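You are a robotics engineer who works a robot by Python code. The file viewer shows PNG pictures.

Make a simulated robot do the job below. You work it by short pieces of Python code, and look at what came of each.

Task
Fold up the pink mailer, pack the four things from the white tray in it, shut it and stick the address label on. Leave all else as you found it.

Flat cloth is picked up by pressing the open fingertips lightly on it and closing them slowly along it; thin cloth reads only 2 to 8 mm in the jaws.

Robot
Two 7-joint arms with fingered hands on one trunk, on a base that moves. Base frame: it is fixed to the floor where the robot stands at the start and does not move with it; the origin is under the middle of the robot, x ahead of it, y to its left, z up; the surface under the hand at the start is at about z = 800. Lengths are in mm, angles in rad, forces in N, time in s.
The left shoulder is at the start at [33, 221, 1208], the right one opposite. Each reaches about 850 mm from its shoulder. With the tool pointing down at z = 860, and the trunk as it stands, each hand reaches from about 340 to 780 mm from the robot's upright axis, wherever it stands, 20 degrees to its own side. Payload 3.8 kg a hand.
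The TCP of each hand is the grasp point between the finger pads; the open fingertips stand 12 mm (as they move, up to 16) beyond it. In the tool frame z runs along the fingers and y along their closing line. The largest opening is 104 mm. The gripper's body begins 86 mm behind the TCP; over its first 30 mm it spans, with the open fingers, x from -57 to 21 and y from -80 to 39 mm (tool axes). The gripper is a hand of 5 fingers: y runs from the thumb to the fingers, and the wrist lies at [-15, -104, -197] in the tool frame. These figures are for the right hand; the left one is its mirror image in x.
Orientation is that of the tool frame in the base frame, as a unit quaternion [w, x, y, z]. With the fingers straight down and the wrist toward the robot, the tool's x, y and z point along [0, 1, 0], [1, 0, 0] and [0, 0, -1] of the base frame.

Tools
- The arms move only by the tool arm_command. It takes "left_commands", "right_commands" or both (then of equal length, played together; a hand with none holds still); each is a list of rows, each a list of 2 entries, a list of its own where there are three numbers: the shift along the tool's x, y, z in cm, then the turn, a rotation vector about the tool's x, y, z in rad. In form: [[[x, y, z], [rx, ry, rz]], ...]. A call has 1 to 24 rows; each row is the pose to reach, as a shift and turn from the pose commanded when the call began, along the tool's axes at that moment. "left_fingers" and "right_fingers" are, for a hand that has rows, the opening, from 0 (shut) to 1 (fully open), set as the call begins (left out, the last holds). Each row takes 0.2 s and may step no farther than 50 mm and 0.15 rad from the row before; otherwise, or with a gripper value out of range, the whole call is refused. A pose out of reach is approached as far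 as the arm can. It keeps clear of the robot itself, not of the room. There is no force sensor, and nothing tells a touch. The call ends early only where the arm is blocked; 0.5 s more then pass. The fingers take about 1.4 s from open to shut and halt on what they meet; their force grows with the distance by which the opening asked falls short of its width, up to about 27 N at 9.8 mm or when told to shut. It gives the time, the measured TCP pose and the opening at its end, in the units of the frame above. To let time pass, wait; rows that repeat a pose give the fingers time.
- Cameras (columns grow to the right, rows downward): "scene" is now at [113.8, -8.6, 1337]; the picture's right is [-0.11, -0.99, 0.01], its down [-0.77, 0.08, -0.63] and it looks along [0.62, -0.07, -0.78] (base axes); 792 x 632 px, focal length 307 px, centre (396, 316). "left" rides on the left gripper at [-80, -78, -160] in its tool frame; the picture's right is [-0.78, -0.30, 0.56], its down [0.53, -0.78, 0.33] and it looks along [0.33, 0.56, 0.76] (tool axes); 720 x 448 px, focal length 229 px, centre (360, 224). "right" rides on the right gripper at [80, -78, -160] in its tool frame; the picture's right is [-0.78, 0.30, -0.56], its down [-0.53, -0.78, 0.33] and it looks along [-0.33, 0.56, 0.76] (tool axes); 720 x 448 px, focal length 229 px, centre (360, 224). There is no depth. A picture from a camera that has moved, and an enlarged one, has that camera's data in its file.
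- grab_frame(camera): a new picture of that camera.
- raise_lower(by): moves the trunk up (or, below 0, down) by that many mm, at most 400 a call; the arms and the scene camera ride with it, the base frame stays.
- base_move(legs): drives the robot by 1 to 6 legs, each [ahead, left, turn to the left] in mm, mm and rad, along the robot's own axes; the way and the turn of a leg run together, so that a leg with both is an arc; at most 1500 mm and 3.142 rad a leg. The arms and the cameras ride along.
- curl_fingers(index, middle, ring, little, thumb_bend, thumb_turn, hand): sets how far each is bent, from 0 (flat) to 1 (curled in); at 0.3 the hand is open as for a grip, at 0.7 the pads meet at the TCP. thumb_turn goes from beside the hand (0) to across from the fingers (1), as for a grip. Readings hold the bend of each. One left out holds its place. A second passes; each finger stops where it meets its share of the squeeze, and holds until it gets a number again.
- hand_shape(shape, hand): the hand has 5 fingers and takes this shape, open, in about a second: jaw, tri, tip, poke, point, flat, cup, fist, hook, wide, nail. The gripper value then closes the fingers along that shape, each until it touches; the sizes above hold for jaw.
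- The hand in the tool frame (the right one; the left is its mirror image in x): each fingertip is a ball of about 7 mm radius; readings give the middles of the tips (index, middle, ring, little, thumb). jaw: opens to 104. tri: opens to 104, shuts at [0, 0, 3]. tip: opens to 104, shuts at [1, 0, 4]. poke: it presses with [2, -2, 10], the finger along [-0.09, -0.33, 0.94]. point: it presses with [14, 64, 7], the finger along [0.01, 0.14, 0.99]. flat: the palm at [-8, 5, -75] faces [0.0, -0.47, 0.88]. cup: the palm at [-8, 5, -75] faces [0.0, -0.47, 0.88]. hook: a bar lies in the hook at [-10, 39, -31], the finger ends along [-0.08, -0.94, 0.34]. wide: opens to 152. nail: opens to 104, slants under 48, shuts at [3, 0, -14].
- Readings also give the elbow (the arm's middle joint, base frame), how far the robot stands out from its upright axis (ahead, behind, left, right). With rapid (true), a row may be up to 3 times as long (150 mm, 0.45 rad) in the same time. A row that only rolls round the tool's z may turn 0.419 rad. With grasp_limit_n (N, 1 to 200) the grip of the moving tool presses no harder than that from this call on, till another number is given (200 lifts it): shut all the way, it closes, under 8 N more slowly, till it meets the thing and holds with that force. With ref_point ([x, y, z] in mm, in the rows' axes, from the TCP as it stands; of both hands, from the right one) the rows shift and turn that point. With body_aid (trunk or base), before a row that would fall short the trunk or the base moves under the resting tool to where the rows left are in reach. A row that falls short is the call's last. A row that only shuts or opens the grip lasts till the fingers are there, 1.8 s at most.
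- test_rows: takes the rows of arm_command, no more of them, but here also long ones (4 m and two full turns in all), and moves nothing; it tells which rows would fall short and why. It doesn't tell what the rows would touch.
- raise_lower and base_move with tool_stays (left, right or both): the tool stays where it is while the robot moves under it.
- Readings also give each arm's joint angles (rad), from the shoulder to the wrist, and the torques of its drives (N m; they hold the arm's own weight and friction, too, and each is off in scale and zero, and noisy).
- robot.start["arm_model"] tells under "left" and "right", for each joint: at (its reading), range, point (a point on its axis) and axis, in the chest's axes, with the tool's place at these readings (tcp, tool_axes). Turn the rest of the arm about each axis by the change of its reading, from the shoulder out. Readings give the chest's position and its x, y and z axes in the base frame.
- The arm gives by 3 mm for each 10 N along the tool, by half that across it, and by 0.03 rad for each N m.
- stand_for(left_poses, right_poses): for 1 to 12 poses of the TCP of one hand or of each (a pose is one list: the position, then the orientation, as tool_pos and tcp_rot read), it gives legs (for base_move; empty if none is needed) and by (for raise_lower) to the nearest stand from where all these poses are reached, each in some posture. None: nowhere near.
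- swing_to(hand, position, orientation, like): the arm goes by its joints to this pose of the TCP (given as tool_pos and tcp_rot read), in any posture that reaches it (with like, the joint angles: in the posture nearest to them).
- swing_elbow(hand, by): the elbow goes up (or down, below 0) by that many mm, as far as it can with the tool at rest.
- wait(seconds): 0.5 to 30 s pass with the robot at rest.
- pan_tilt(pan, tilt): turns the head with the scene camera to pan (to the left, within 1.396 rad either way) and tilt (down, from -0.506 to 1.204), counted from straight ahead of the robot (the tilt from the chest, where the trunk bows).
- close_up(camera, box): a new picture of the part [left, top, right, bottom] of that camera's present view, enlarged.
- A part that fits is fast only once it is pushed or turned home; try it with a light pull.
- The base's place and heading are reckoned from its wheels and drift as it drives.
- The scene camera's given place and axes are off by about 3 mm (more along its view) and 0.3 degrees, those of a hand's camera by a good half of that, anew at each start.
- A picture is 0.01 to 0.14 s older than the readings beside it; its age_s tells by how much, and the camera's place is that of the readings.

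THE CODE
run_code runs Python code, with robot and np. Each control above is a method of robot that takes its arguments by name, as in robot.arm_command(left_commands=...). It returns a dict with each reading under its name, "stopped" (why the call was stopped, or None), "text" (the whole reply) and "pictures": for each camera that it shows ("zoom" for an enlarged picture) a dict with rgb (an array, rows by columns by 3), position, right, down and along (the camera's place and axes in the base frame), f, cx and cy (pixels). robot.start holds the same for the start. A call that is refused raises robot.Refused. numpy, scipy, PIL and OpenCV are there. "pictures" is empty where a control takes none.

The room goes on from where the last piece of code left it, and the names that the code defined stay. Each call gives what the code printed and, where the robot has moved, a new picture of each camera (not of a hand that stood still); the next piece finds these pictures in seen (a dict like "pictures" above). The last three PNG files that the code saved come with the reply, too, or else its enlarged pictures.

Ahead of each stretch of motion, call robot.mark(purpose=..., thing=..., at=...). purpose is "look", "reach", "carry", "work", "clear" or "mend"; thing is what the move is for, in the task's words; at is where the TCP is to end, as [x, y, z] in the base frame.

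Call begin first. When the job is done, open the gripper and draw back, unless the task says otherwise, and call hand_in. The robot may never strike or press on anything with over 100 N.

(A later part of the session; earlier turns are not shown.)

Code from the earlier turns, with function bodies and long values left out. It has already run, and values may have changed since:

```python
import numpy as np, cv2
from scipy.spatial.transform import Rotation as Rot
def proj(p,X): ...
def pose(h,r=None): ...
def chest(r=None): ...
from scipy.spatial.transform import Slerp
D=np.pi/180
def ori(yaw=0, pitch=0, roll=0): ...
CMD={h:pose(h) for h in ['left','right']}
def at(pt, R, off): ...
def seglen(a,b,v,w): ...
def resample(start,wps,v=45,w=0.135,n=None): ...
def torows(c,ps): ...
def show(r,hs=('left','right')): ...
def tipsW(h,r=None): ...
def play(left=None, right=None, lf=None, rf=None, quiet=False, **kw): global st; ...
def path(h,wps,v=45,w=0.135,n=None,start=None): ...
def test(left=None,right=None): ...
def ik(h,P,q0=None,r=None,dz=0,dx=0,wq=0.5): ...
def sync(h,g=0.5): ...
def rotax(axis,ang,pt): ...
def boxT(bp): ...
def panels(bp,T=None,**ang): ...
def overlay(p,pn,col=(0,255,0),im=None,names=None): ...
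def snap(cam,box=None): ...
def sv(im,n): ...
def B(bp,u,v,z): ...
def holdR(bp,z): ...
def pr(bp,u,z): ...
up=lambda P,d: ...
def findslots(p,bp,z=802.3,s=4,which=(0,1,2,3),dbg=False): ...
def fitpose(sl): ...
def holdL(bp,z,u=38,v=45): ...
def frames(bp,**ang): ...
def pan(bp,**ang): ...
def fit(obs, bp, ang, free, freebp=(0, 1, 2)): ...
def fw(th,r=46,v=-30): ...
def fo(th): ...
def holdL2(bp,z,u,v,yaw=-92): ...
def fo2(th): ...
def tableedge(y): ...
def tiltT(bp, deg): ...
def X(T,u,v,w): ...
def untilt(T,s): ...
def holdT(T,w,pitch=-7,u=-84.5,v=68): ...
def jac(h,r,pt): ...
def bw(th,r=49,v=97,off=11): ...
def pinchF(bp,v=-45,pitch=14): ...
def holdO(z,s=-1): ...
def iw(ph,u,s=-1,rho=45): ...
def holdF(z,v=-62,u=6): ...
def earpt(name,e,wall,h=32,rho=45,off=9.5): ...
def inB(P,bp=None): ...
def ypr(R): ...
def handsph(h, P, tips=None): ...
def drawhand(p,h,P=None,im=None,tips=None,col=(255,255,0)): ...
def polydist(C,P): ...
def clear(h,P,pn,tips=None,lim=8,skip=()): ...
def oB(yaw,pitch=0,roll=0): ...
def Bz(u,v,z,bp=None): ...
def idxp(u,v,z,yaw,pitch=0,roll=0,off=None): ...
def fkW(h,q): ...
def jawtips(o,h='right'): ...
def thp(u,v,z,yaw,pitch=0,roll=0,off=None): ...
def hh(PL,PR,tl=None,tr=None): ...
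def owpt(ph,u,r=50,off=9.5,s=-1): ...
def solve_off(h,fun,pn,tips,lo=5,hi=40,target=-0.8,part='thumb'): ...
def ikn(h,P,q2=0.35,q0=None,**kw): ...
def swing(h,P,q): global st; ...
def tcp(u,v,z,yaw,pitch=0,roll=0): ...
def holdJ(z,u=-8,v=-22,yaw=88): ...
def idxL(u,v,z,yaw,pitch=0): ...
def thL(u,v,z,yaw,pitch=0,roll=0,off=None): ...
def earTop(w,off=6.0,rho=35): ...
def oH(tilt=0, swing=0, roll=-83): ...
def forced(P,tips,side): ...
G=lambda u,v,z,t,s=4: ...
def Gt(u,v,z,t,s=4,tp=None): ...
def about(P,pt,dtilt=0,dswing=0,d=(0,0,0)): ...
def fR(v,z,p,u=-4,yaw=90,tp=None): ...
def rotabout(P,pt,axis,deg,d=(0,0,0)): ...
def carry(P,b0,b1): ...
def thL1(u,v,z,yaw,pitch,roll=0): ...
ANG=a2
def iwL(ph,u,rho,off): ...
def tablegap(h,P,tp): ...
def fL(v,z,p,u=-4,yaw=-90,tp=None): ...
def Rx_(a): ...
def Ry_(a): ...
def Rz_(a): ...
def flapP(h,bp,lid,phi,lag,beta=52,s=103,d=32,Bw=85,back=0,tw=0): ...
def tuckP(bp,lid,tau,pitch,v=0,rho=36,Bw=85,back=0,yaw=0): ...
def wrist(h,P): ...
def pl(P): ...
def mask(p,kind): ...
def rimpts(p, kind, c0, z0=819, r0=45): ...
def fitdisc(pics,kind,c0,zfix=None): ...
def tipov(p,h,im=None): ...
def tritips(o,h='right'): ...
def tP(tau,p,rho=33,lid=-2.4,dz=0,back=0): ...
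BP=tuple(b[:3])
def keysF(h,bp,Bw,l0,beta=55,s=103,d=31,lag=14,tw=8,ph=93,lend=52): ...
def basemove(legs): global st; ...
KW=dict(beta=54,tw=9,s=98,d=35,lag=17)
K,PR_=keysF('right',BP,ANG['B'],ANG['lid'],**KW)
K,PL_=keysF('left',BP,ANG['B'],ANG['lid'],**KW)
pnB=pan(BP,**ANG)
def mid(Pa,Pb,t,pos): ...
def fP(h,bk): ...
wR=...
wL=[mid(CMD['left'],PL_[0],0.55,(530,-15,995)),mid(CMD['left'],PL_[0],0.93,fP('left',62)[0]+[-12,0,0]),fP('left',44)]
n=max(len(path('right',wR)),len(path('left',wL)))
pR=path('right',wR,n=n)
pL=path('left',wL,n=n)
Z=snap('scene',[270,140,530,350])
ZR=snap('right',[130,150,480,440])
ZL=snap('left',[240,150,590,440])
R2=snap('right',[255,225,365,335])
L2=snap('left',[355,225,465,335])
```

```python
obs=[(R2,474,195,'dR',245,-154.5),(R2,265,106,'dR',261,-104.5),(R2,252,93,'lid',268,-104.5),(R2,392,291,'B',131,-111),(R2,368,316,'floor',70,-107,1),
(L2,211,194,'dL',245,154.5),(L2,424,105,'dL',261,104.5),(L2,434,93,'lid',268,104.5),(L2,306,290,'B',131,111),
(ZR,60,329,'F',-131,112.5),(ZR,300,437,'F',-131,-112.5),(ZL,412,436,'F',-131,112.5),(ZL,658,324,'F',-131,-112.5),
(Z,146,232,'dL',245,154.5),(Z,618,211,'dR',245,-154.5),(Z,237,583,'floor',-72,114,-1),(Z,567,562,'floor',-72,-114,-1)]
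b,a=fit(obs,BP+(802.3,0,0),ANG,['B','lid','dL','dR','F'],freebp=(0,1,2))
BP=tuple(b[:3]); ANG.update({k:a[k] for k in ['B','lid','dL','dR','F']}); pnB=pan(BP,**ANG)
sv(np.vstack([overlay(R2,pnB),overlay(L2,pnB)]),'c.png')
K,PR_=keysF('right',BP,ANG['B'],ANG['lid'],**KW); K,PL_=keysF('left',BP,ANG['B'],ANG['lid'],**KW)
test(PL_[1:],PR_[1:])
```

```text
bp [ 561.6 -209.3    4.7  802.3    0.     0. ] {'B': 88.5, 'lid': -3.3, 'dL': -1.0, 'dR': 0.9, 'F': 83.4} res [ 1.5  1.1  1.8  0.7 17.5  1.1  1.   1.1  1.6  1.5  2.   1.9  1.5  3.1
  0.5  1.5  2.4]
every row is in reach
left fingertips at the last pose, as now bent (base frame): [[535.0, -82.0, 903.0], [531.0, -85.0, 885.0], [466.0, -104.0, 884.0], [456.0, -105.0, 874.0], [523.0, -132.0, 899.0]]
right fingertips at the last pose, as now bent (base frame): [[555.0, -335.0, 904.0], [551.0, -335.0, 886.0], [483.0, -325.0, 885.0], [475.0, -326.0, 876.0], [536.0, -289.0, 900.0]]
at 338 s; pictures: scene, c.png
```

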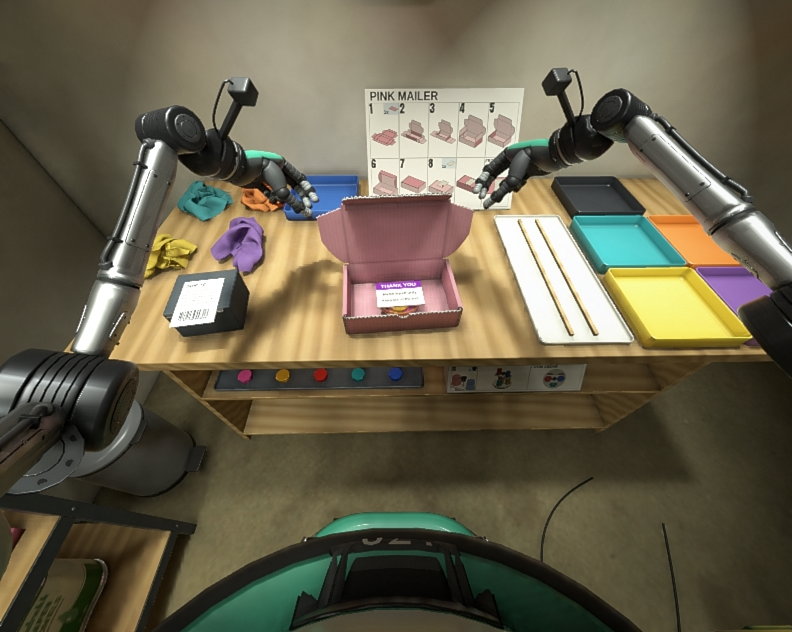

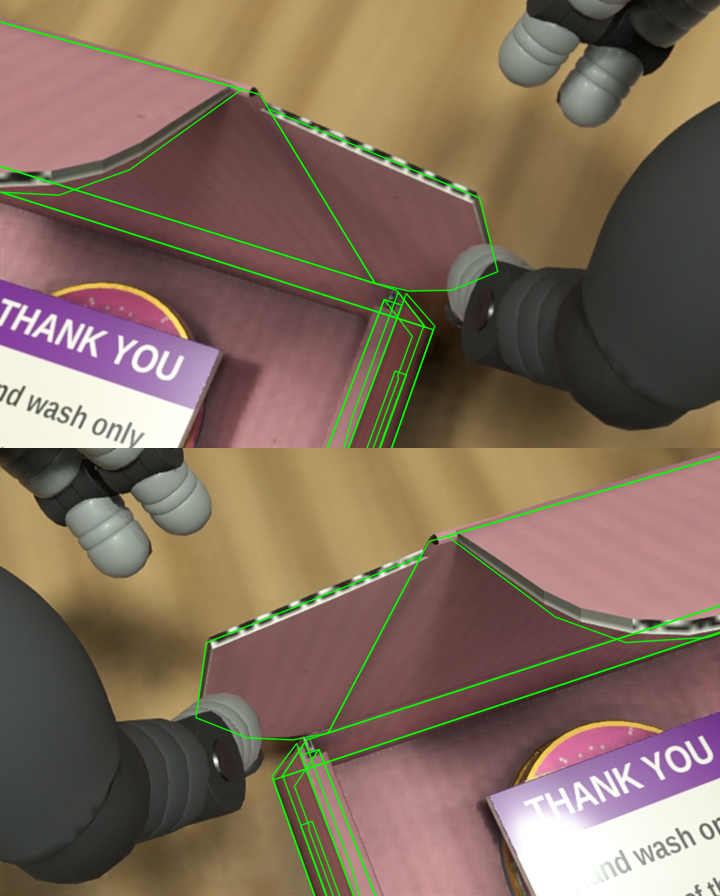

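```python
def flapP(h,bp,lid,phi,lag,beta=54,s=98,d=35,Bw=85,back=0,tw=0):
    sg=1 if h=='left' else -1; n='dL' if sg>0 else 'dR'
    T=frames(bp,B=Bw,lid=lid,**{n:phi})[n]
    z=-np.array([np.sin(beta*D),sg*np.cos(beta*D),0]); y=np.array([0,0,-1.]); R=T[:3,:3]@np.stack([np.cross(y,z),y,z],1)@Ry_(sg*tw)@Rx_(lag)
    return at(X(T,131+s,sg*(104.5+d),0),R,[0,-1.5,3+back])
K,PR_=keysF('right',BP,ANG['B'],ANG['lid'],**KW); K,PL_=keysF('left',BP,ANG['B'],ANG['lid'],**KW)
robot.mark(purpose='reach',thing='pink mailer: the two dust flaps',at=[float(x) for x in PR_[1][0]])
r=play(path('left',[PL_[1]],n=4),path('right',[PR_[1]],n=4),lf=0.24,rf=0.24)
r=play([PL_[1]]*2,[PR_[1]]*2,lf=0.0,rf=0.0,grasp_limit_n=22)
for h in ('left','right'):
    print(np.array(r[h+'_fingertips']).round(1)[[0,1,4]]); n='dL' if h=='left' else 'dR'
    T=np.linalg.inv(frames(BP,**ANG)[n]); print(((T[:3,:3]@tipsW(h)[[0,1,4]].T).T+T[:3,3]-[131,104.5 if h=='left' else -104.5,0]).round(1))
Z=snap('scene',[270,140,530,350]); sv(overlay(Z,pnB),'a.png')
```

```text
t 339.2 stopped None
left pos [633.4 -60.3 962.5] err [1.2 1.4 0.3] roterr [ 0.3 -0.4 -0.5] w 25.3 q [0.792, 0.398, -0.309, 1.459, 0.834, -1.26, 0.599] elbow [230.8, 124.2, 997.9]
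right pos [ 654.7 -343.4  961.6] err [-0.5 -0.1 -0.6] roterr [ 0.   0.2 -0.3] w 23.9 q [1.173, 0.637, -0.925, 1.19, 1.424, -0.979, 0.471] elbow [258.8, -576.6, 1089.5]
t 341.5 stopped None
left pos [633.4 -59.6 960.8] err [ 1.2  2.1 -1.4] roterr [ 0.2 -0.3 -0.3] w 0.3 q [0.792, 0.398, -0.309, 1.457, 0.831, -1.262, 0.6] elbow [230.8, 124.2, 997.9]
right pos [ 654.8 -343.3  961.7] err [-0.4  0.  -0.5] roterr [-0.   0.2 -0.5] w 0.0 q [1.173, 0.639, -0.925, 1.192, 1.424, -0.979, 0.469] elbow [258.8, -576.6, 1089.5]
[[-12.9   3.9   4. ]
 [  7.2   6.7   3.8]
 [ -0.5  -7.2   3.3]]
[[103.4  26.1  -6.4]
 [ 91.9  42.6  -9. ]
 [ 96.7  36.4   4.8]]
[[ 8.3  4.9  3. ]
 [-8.   5.   3.4]
 [-0.3 -7.3  2.9]]
[[102.3 -28.2  -6.5]
 [ 92.4 -41.1  -6.7]
 [ 97.4 -35.3   5.6]]
at 342 s; pictures: scene, right, left, a.png
```

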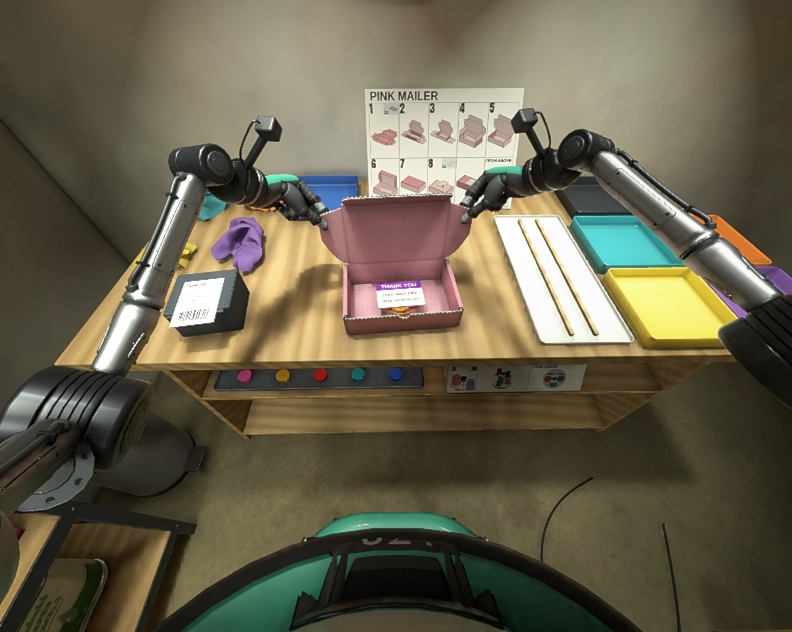

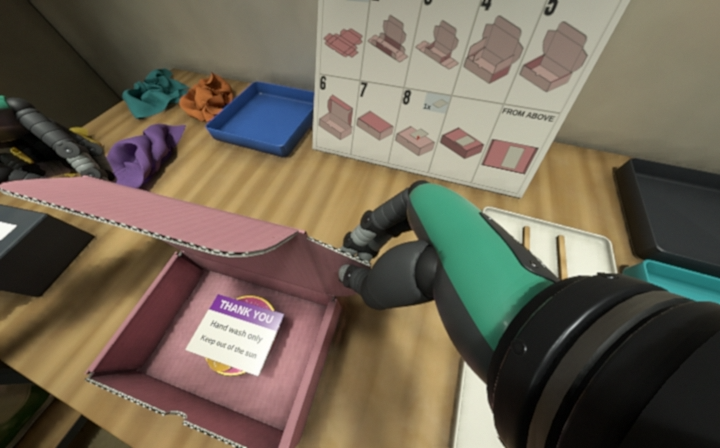

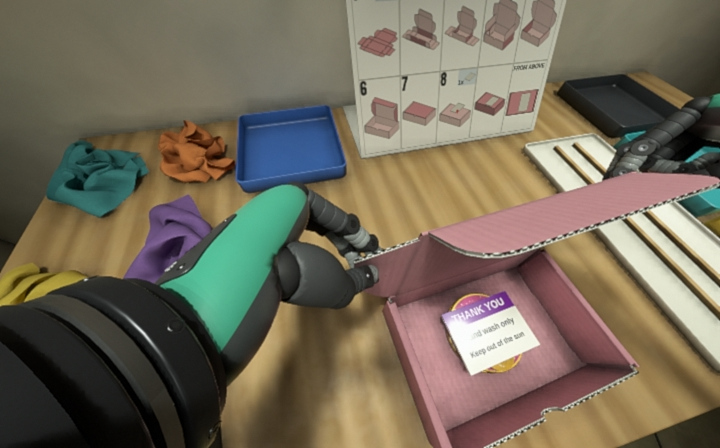

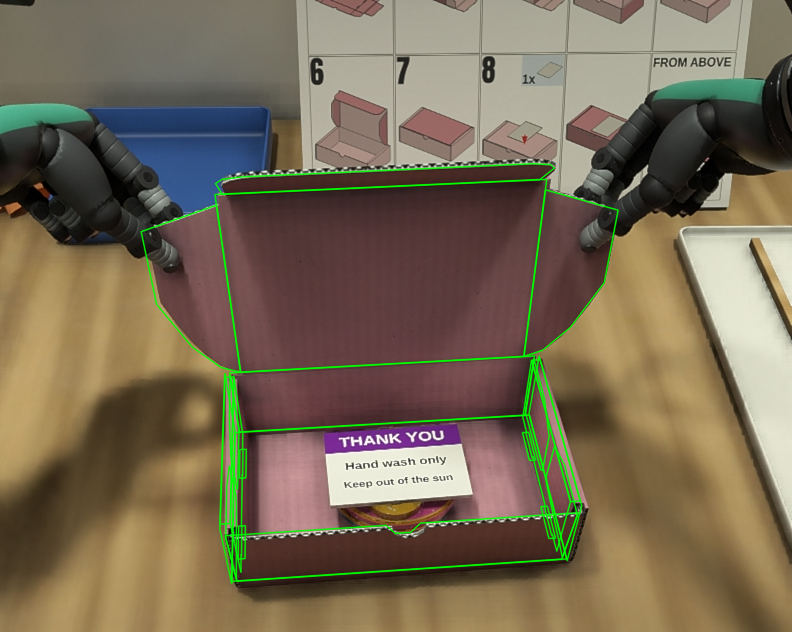

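```python
def both(iL,iR,v=10,w=0.11):
    n=max(len(path('left',iL,v=v,w=w)),len(path('right',iR,v=v,w=w)))
    return path('left',iL,v=v,w=w,n=n),path('right',iR,v=v,w=w,n=n)
pL,pR=both(PL_[2:5],PR_[2:5]); print(len(pL))
robot.mark(purpose='work',thing='pink mailer: fold both dust flaps in',at=[float(x) for x in PR_[6][0]])
r=play(pL,pR)
for h in ('left','right'): print(np.array(r[h+'_fingertips']).round(1)[[0,1,4]])
a=dict(ANG); a.update(dL=52,dR=52); pn=pan(BP,**a)
Z=snap('scene',[270,140,530,350]); sv(overlay(Z,pn),'a.png')
ZR=snap('right',[130,150,480,440]); sv(overlay(ZR,pn),'b.png')
ZL=snap('left',[240,150,590,440]); sv(overlay(ZL,pn),'c.png')
```

```text
10
t 344.0 stopped None
left pos [605.  -72.9 963.7] err [ 1.2  4.3 -1.1] roterr [ 0.1 -0.8  0.1] w 0.3 q [0.681, 0.227, -0.532, 1.782, -0.162, -1.642, 1.655] elbow [211.5, 71.1, 967.3]
right pos [ 625.9 -334.3  964. ] err [ 1.2 -1.6 -0.8] roterr [-0.1 -0.4 -0.7] w 0.0 q [1.049, 0.614, -0.993, 1.73, 0.351, -1.445, 1.927] elbow [250.4, -568.8, 1059.7]
[[-12.1   4.2   4.4]
 [  7.2   9.2   4.1]
 [ -0.6  -5.3   2.2]]
[[ 9.2  6.2  4.1]
 [-8.3  4.9  3.9]
 [-0.5 -6.2  2.2]]
at 344 s; pictures: scene, right, left, a.png, b.png, c.png
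```

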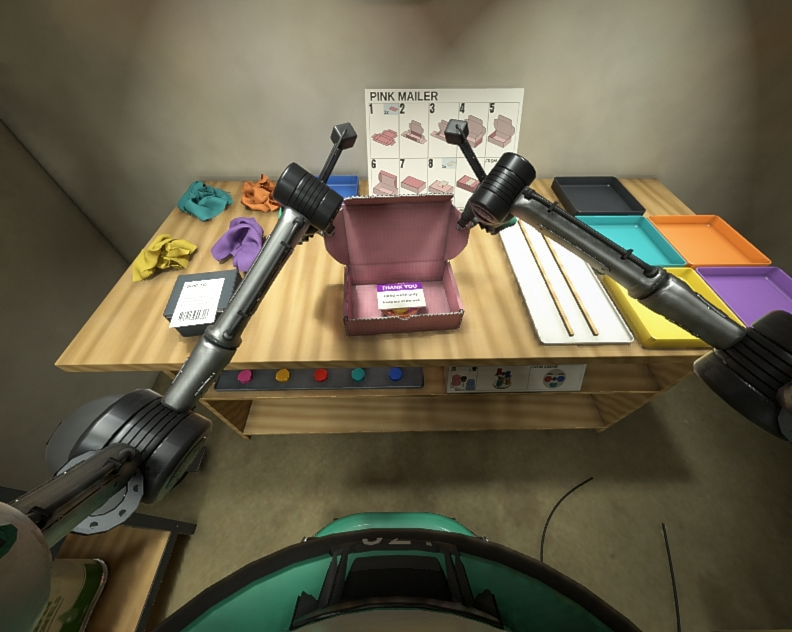

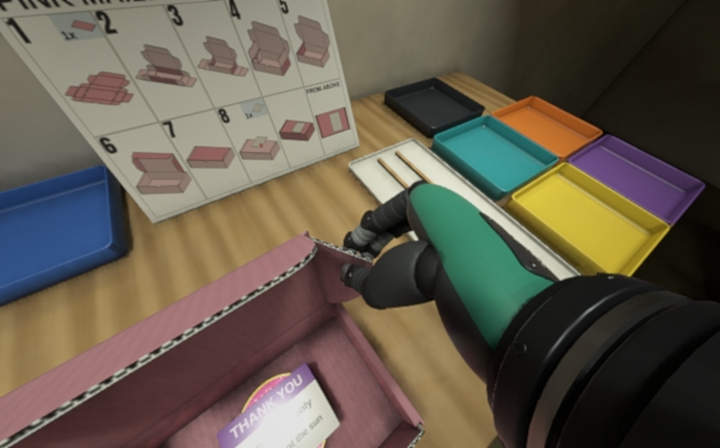

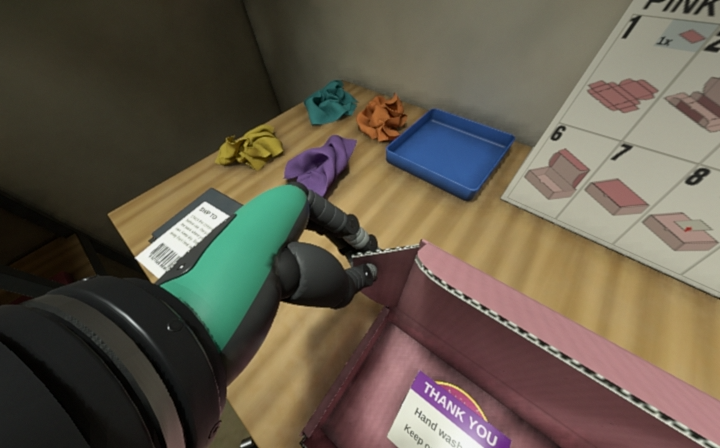

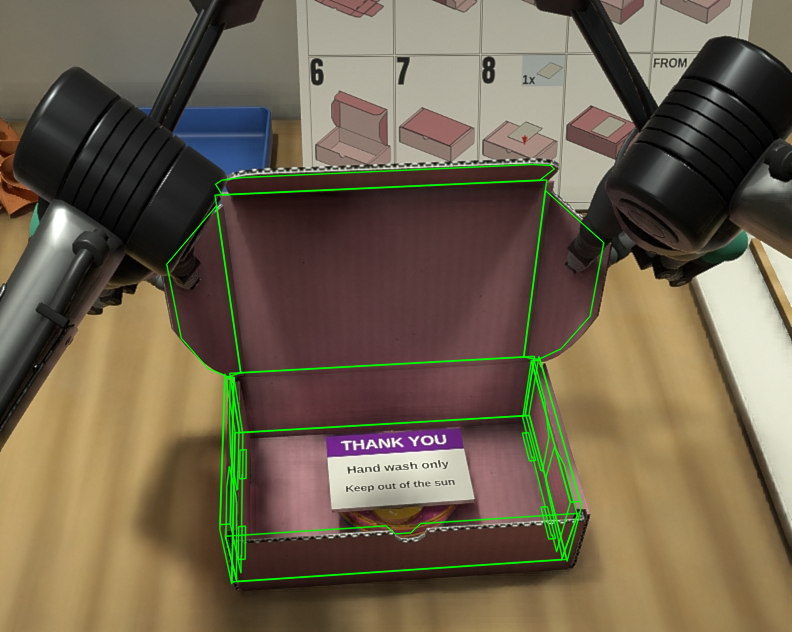

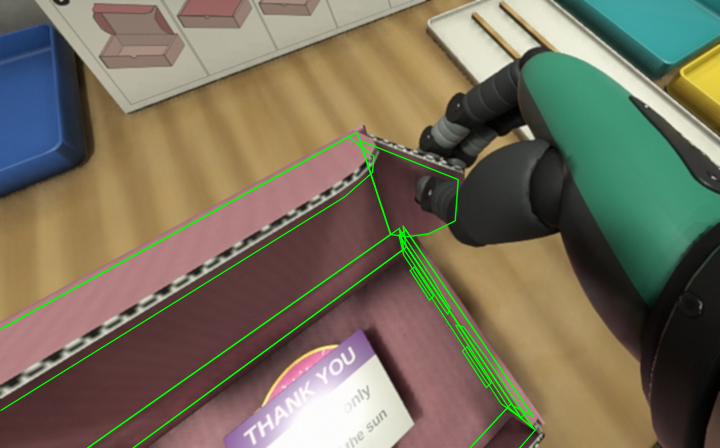

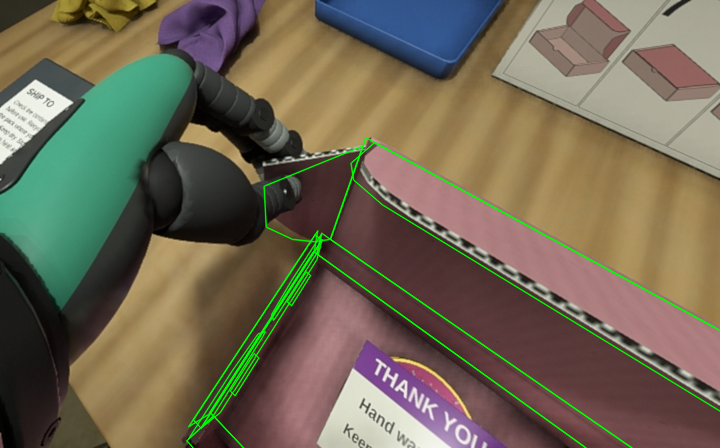

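```python
def flapQ(h,lid,pp,po,lag,tw=0,bp=None,Bw=None,dz=0):
    bp=bp or BP; Bw=Bw or ANG['B']
    A=flapP(h,bp,lid,pp,0,Bw=Bw); pt=A[0]+A[1]@np.array([0,-1.5,3]); R=flapP(h,bp,lid,po,lag,Bw=Bw,tw=tw)[1]
    return at(pt+[0,0,dz],R,[0,-1.5,3])
l0=ANG['lid']
KK=[(l0,80,76,9,0),(l0+4,102,93,16,0)]
pL,pR=both([flapQ('left',*k) for k in KK],[flapQ('right',*k) for k in KK],v=8); print(len(pL),hh(pL[-1],pR[-1],tritips(0,'left'),tritips(0)))
r=play(pL,pR)
for h in ('left','right'): print(np.array(r[h+'_fingertips']).round(1)[[0,1,4]])
a=dict(ANG); a.update(dL=93,dR=93,lid=l0+4); pn=pan(BP,**a)
Z=snap('scene',[270,140,530,350]); sv(overlay(Z,pn),'a.png')
ZR=snap('right',[230,180,480,440]); sv(overlay(ZR,pn),'b.png')
ZL=snap('left',[240,180,490,440]); sv(overlay(ZL,pn),'c.png')
```

```text
6 ('wrist', 'wrist', 20.9)
t 345.8 stopped None
left pos [ 592.3 -103.2  962.1] err [ 0.9  3.9 -0.7] roterr [ 0.5 -0.5  0.1] w 0.3 q [0.77, 0.049, -0.606, 1.627, -0.295, -1.923, 2.21] elbow [238.1, 20.5, 980.0]
right pos [ 609.6 -309.   963.7] err [ 1.9 -3.8  0.9] roterr [-0.9 -0.4 -1.1] w 0.0 q [1.026, 0.374, -0.937, 1.639, 0.223, -1.813, 2.412] elbow [267.2, -505.8, 1037.2]
[[-10.5   4.7   3.2]
 [  6.8   5.6   2.4]
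 [ -3.1  -7.1   3. ]]
[[ 8.4  6.5  3.6]
 [-8.3  4.9  3.9]
 [ 1.7 -7.5  2.9]]
at 346 s; pictures: scene, right, left, a.png, b.png, c.png
```

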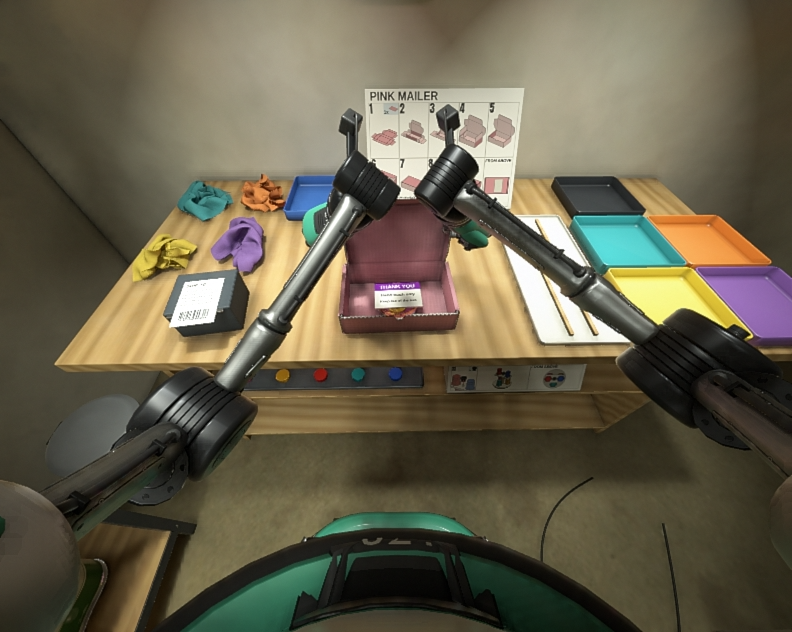

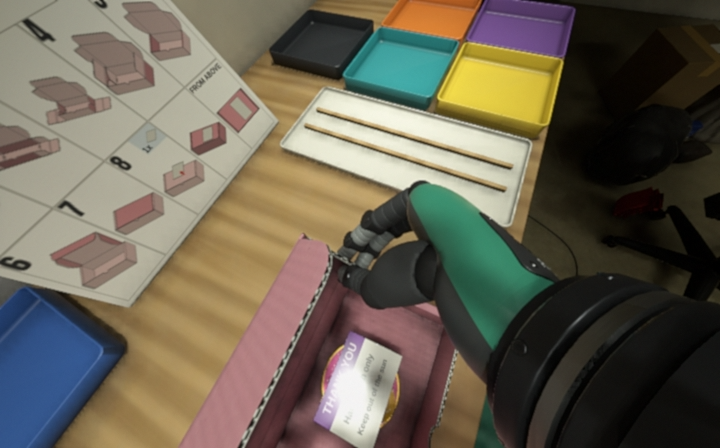

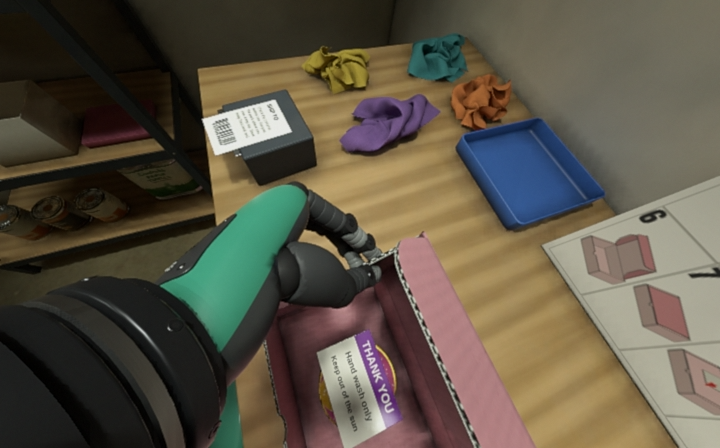

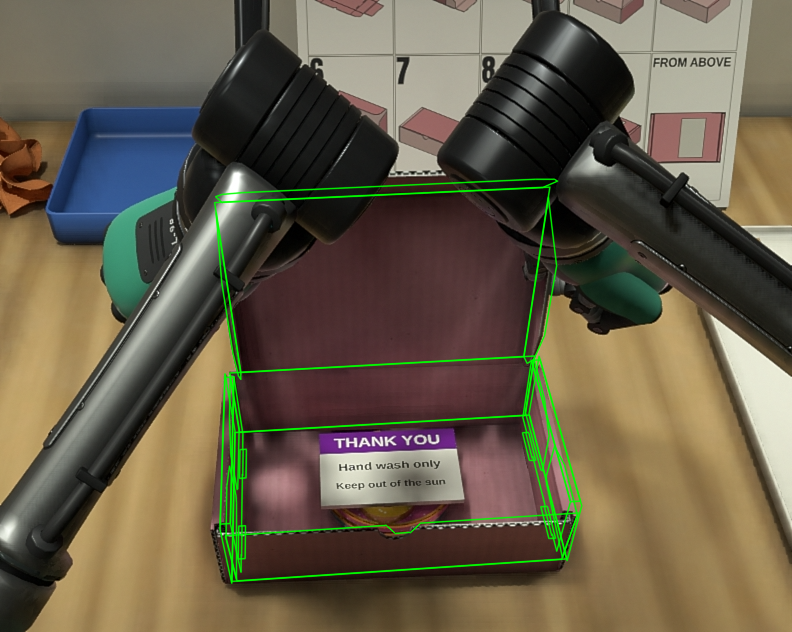

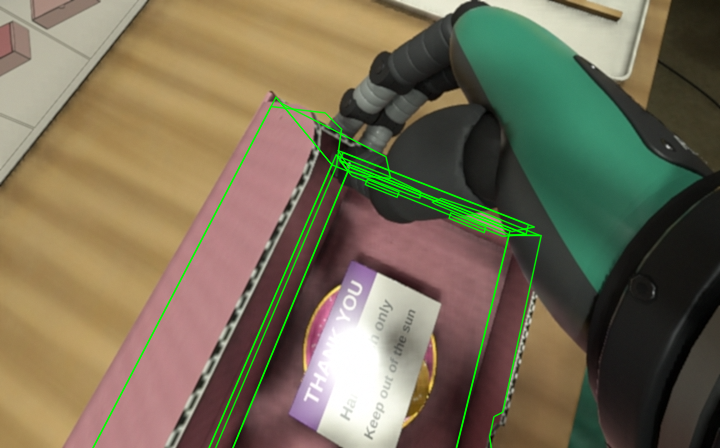

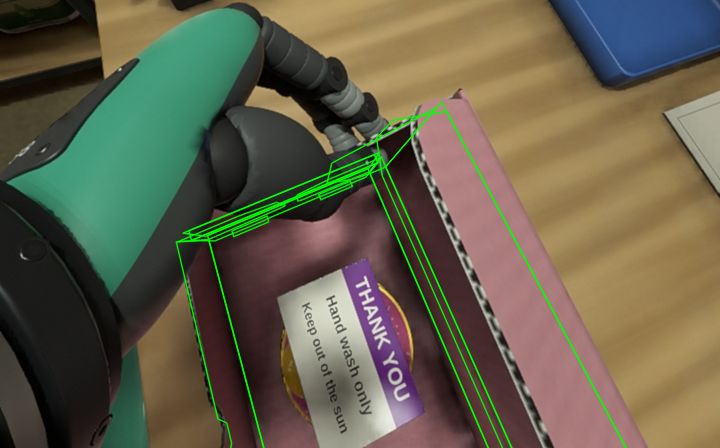

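```python
R2=snap('right',[285,220,385,310]); L2=snap('left',[335,220,435,310]); Z2=snap('scene',[325,195,475,345])
sv(np.vstack([R2['rgb'],L2['rgb']]),'a.png'); sv(np.vstack([overlay(R2,pn,names=['dR','lid','tR']),overlay(L2,pn,names=['dL','lid','tL'])]),'b.png'); sv(Z2['rgb'],'c.png')
```

```text
at 346 s; pictures: a.png, b.png, c.png
```

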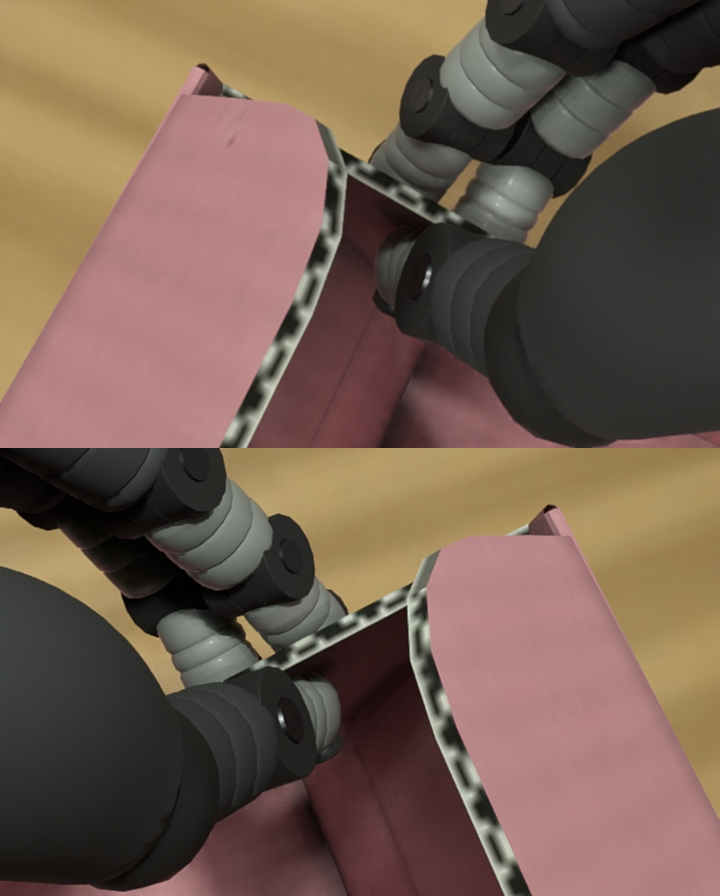

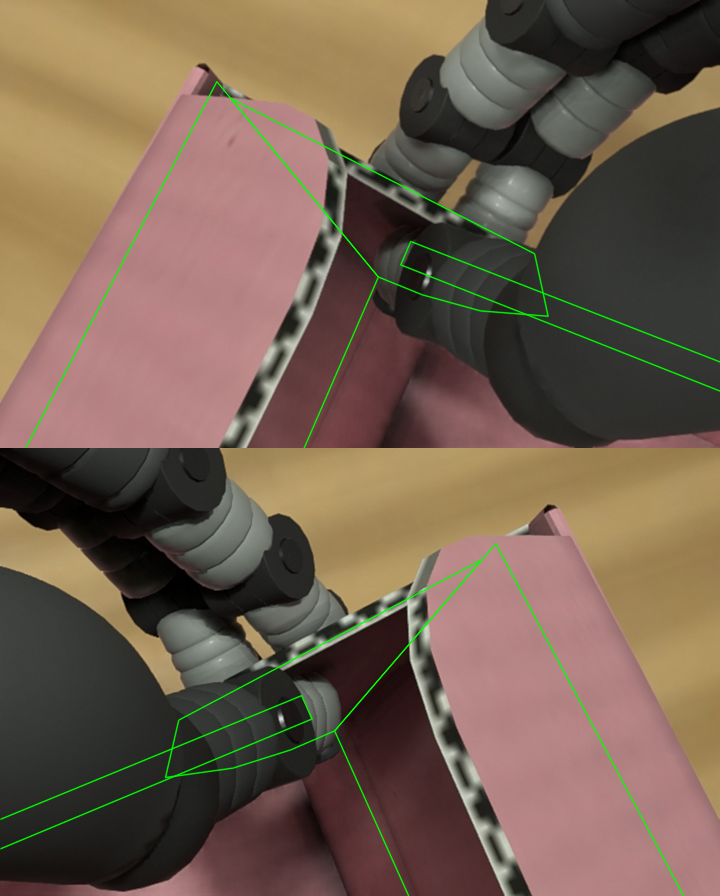

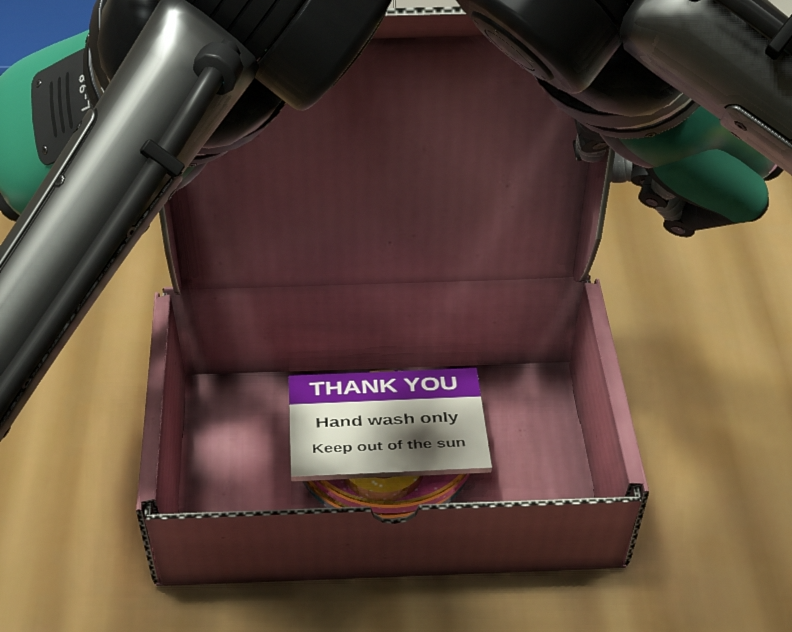

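```python
obs=[(R2,203,70,'lid',268,-104.5),(R2,225,90,'dR',261,-104.5),(L2,549,63,'lid',268,104.5),(L2,527,82,'dL',261,104.5),
(Z2,145,518,'F',-131,112.5),(Z2,640,500,'F',-131,-112.5),(Z2,161,585,'floor',-72,114,-1),(Z2,626,566,'floor',-72,-114,-1),(Z2,165,291,'B',131,112),(Z2,594,279,'B',131,-112),(Z2,185,374,'floor',70,107,1),(Z2,570,361,'floor',70,-107,1)]
a0=dict(ANG); a0.update(dL=93,dR=93)
b,a=fit(obs,BP+(802.3,0,0),a0,['B','lid','F'],freebp=(0,1,2))
def edgeang(p,px,n,b,a):
    best=None
    for ph in np.arange(75,110,0.5):
        aa=dict(a); aa[n]=ph; T=frames(b,**aa)[n]; sg=1 if n=='dL' else -1
        dd=np.linspace(20,50,120); Pp=np.array([X(T,261-0.32*d,sg*(104.5+d),0) for d in dd]); e=np.hypot(*(proj(p,Pp)-px).T).min()
        if best is None or e<best[0]: best=(e,ph)
    return best
print(edgeang(R2,(440,213),'dR',b,a),edgeang(L2,(275,214),'dL',b,a))
def inflap(h,b,a):
    n='dL' if h=='left' else 'dR'; T=np.linalg.inv(frames(b,**a)[n]); return ((T[:3,:3]@tipsW(h)[[0,1,4]].T).T+T[:3,3]-[131,104.5 if h=='left' else -104.5,0]).round(1)
for h in ('left','right'): print(h,inflap(h,b,a))
```

```text
bp [ 557.3 -207.     2.7  802.3    0.     0. ] {'B': 89.6, 'lid': -5.0, 'F': 83.6} res [1.  0.8 2.2 2.2 0.2 1.4 0.5 1.1 0.7 1.2 0.9 0.5]
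(np.float64(0.9009350976867326), np.float64(93.5)) (np.float64(0.7482519525766509), np.float64(92.5))
left [[100.   30.4  -3.7]
 [ 89.   43.7  -4.3]
 [ 97.7  37.8   7.8]]
right [[100.3 -23.7  -6.7]
 [ 89.4 -36.4  -5.4]
 [ 99.1 -31.9   6.5]]
at 346 s; pictures: none, as the robot has not moved
```

```python
BP=tuple(b[:3]); ANG.update(a)
F_=frames(BP,**ANG); HP=X(F_['lid'],131,0,0); HA=X(F_['lid'],131,-1,0)-HP
C0={h:CMD[h] for h in CMD}
def leanP(h,dl,tw,comp=1.5):
    P=rotabout(C0[h],HP,HA,dl); pt=P[0]+P[1]@np.array([0,-1.5,3])
    rad=pt-HP; rad-=HA*(rad@HA); rad/=np.linalg.norm(rad)
    return rotabout(P,pt,HA,-tw,-comp*rad)
LK=[(8,0),(20,1.5),(33,4),(45,7),(55,10)]
for dl,tw in LK:
    P,Q=leanP('right',dl,tw),leanP('left',dl,tw); aa=dict(ANG); aa['lid']+=dl; pn=pan(BP,**aa)
    print(dl,P[0].round(0),Q[0].round(0),hh(Q,P,tritips(0,'left'),tritips(0))[2],clear('right',P,pn,tritips(0.03),lim=12,skip=('dR',)),clear('left',Q,pn,tritips(0.03,'left'),lim=12,skip=('dL',)))
test([leanP('left',*k) for k in LK],[leanP('right',*k) for k in LK])
pL,pR=both([leanP('left',*k) for k in LK[:3]],[leanP('right',*k) for k in LK[:3]],v=9,w=0.08); print(len(pL))
```

```text
8 [ 595. -306.  957.] [ 578. -108.  956.] 20.9 {} {}
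20 [ 576. -307.  947.] [ 560. -109.  944.] 20.9 {} {}
33 [ 558. -308.  932.] [ 543. -109.  928.] 20.9 {} {}
45 [ 546. -308.  915.] [ 531. -110.  910.] 20.9 {} {'oL': ('little', 10.7), 'tL': ('little', 11.7)}
55 [ 538. -309.  899.] [ 525. -110.  893.] 20.9 {'F': ('little', -0.2), 'tuck': ('thumb', 11.3), 'eFR': ('little', 1.6), 'oR': ('little', -1.6), 'tR': ('little', 0.5), 'iR': ('little', 3.4)} {'F': ('little', -6.5), 'eFL': ('little', -4.6), 'oL': ('little', -3.8), 'tL': ('little', 0.3), 'iL': ('ring', 2.4)}
every row is in reach
left fingertips at the last pose, as now bent (base frame): [[532.0, -104.0, 902.0], [528.0, -104.0, 884.0], [456.0, -102.0, 877.0], [450.0, -104.0, 866.0], [527.0, -116.0, 896.0]]
right fingertips at the last pose, as now bent (base frame): [[544.0, -312.0, 907.0], [542.0, -312.0, 890.0], [470.0, -324.0, 885.0], [463.0, -323.0, 874.0], [539.0, -300.0, 899.0]]
7
at 346 s; pictures: scene
```

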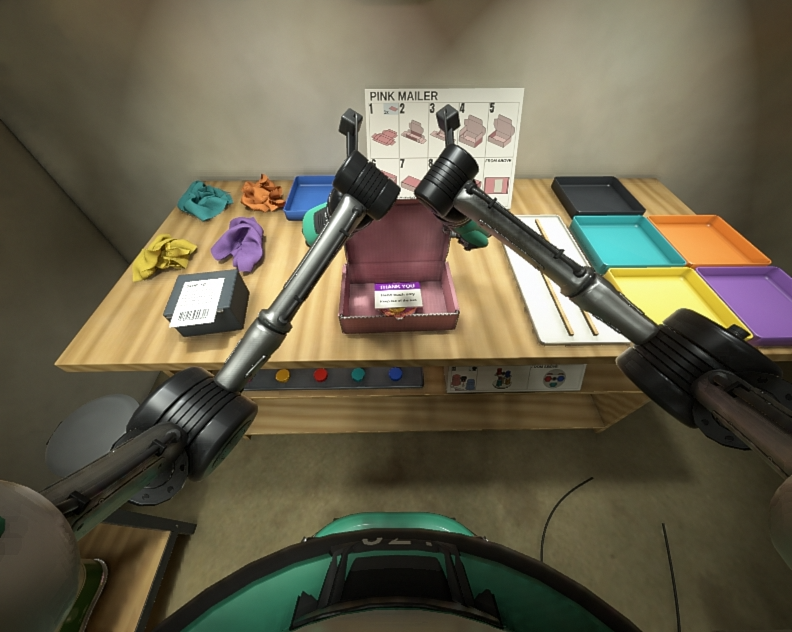

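```python
LK=[(8,0),(20,2.5),(33,6),(45,11),(54,16)]
pL,pR=both([leanP('left',*k) for k in LK[:3]],[leanP('right',*k) for k in LK[:3]],v=8,w=0.07)
robot.mark(purpose='work',thing='pink mailer: lower the lid with the dust flaps held in',at=[float(x) for x in leanP('right',*LK[-1])[0]])
r=play(pL,pR)
for h in ('left','right'): print(np.array(r[h+'_fingertips']).round(1)[[0,1,4]])
aa=dict(ANG); aa['lid']+=33; pn=pan(BP,**aa)
Z=snap('scene',[290,190,510,365]); sv(overlay(Z,pn),'a.png')
ZR=snap('right',[230,180,480,440]); sv(overlay(ZR,pn),'b.png')
ZL=snap('left',[240,180,490,440]); sv(overlay(ZL,pn),'c.png')
```

```text
t 348.1 stopped None
left pos [ 543.2 -106.5  931.5] err [-0.1  2.9  3.4] roterr [ 0.3 -0.9  0.4] w 0.3 q [0.447, 0.253, -0.824, 1.902, -0.656, -1.634, 2.625] elbow [151.7, 71.5, 926.7]
right pos [ 557.  -310.5  934.1] err [-1.4 -2.9  2.4] roterr [-0.1 -0.5 -1.2] w 0.0 q [0.696, 0.541, -1.054, 1.957, -0.328, -1.595, 2.777] elbow [197.6, -551.2, 982.0]
[[-4.6  5.9  3.7]
 [10.8  6.4  2.5]
 [-0.5 -6.7  3.5]]
[[ 8.4  6.5  3.6]
 [-8.   5.2  4.6]
 [ 1.7 -7.5  2.9]]
at 348 s; pictures: scene, right, left, a.png, b.png, c.png
```

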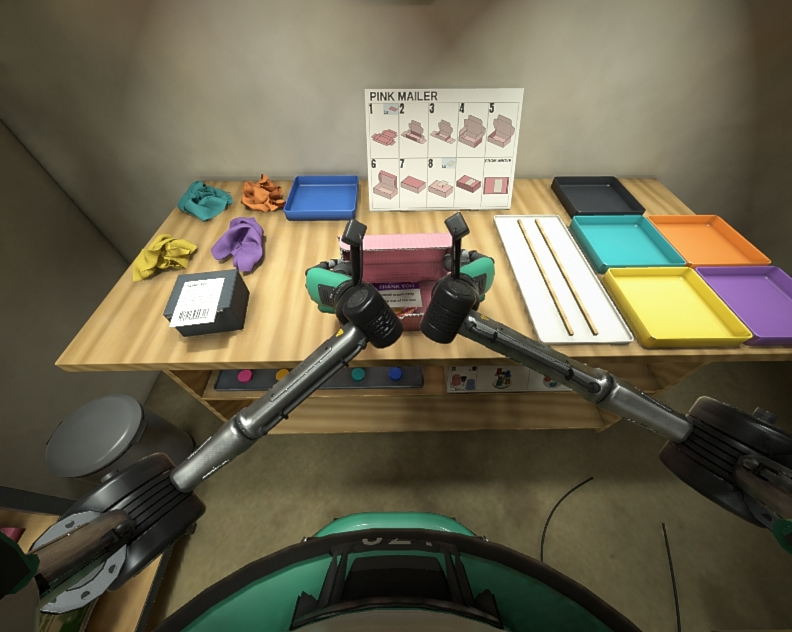

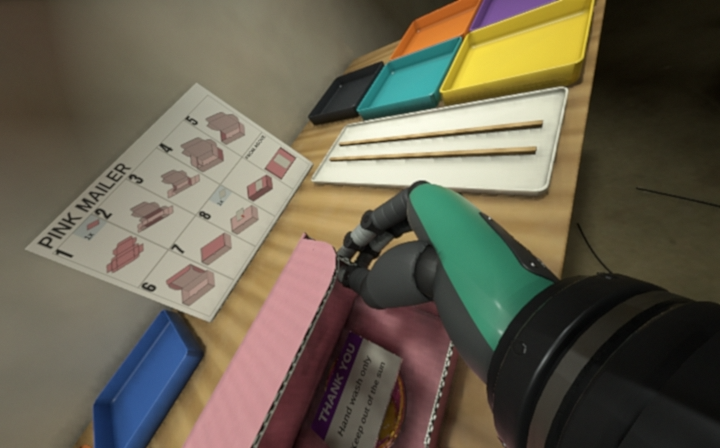

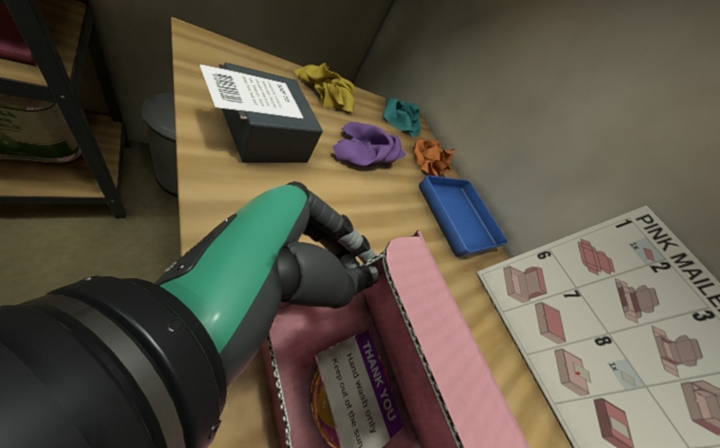

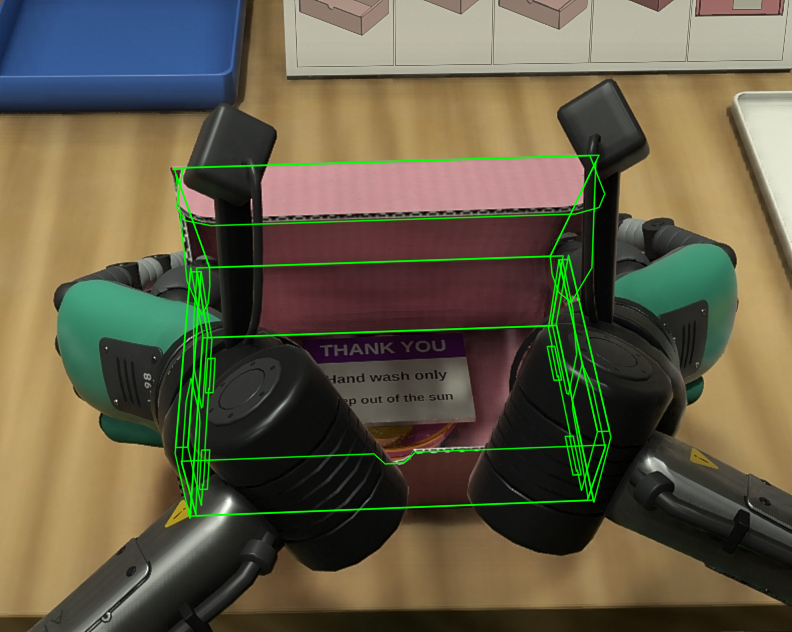

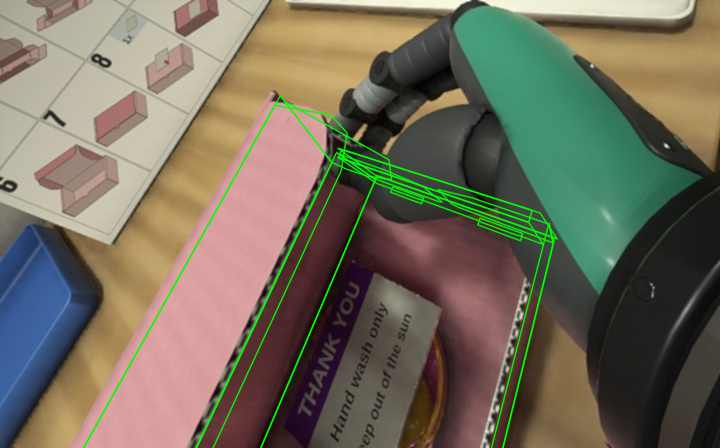

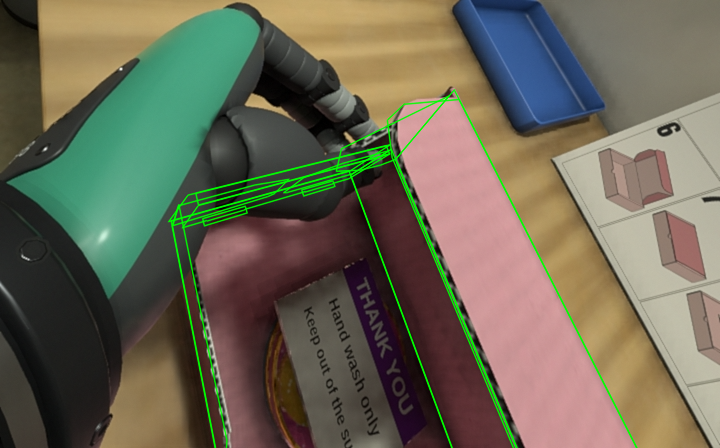

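```python
for dl,tw in LK[3:]:
    P,Q=leanP('right',dl,tw),leanP('left',dl,tw); aa=dict(ANG); aa['lid']+=dl; pn=pan(BP,**aa)
    print(dl,clear('right',P,pn,tritips(0.03),lim=12,skip=('dR',)),clear('left',Q,pn,tritips(0.03,'left'),lim=12,skip=('dL',)))
pL,pR=both([leanP('left',*k) for k in LK[3:]],[leanP('right',*k) for k in LK[3:]],v=7,w=0.07)
r=play(pL,pR)
for h in ('left','right'): print(np.array(r[h+'_fingertips']).round(1)[[0,1,4]])
Z=snap('scene',[290,190,510,365]); sv(overlay(Z,pn),'a.png')
ZR=snap('right',[230,180,480,440]); sv(overlay(ZR,pn),'b.png')
ZL=snap('left',[240,180,490,440]); sv(overlay(ZL,pn),'c.png')
```

```text
45 {'tuck': ('thumb', 10.2)} {}
54 {'F': ('little', 7.2), 'tuck': ('thumb', 4.4), 'eFR': ('little', 9.5), 'oR': ('little', 5.7), 'tR': ('little', 7.1), 'iR': ('little', 10.5)} {'F': ('little', -0.5), 'tuck': ('thumb', 9.4), 'eFL': ('little', 1.6), 'oL': ('little', 1.3), 'tL': ('little', 4.7), 'iL': ('little', 6.7)}
t 349.9 stopped None
left pos [ 524.9 -106.2  897.3] err [-0.3  4.   2.1] roterr [-0.4 -0.6  0.4] w 0.3 q [0.333, 0.304, -0.902, 1.843, -0.885, -1.492, 2.894] elbow [119.0, 85.1, 917.0]
right pos [ 537.9 -310.4  904.8] err [-0.7 -1.9  4.2] roterr [ 0.  -1.  -1.1] w 0.0 q [0.449, 0.506, -1.0, 1.909, -0.723, -1.424, 2.92] elbow [145.1, -543.9, 945.3]
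[[-11.    5.8   4.8]
 [ 11.7   5.3   2.8]
 [ -1.3  -7.    2.9]]
[[10.8  5.6  3. ]
 [-9.4  4.5  4.1]
 [ 1.7 -8.1  2.9]]
at 350 s; pictures: scene, right, left, a.png, b.png, c.png
```

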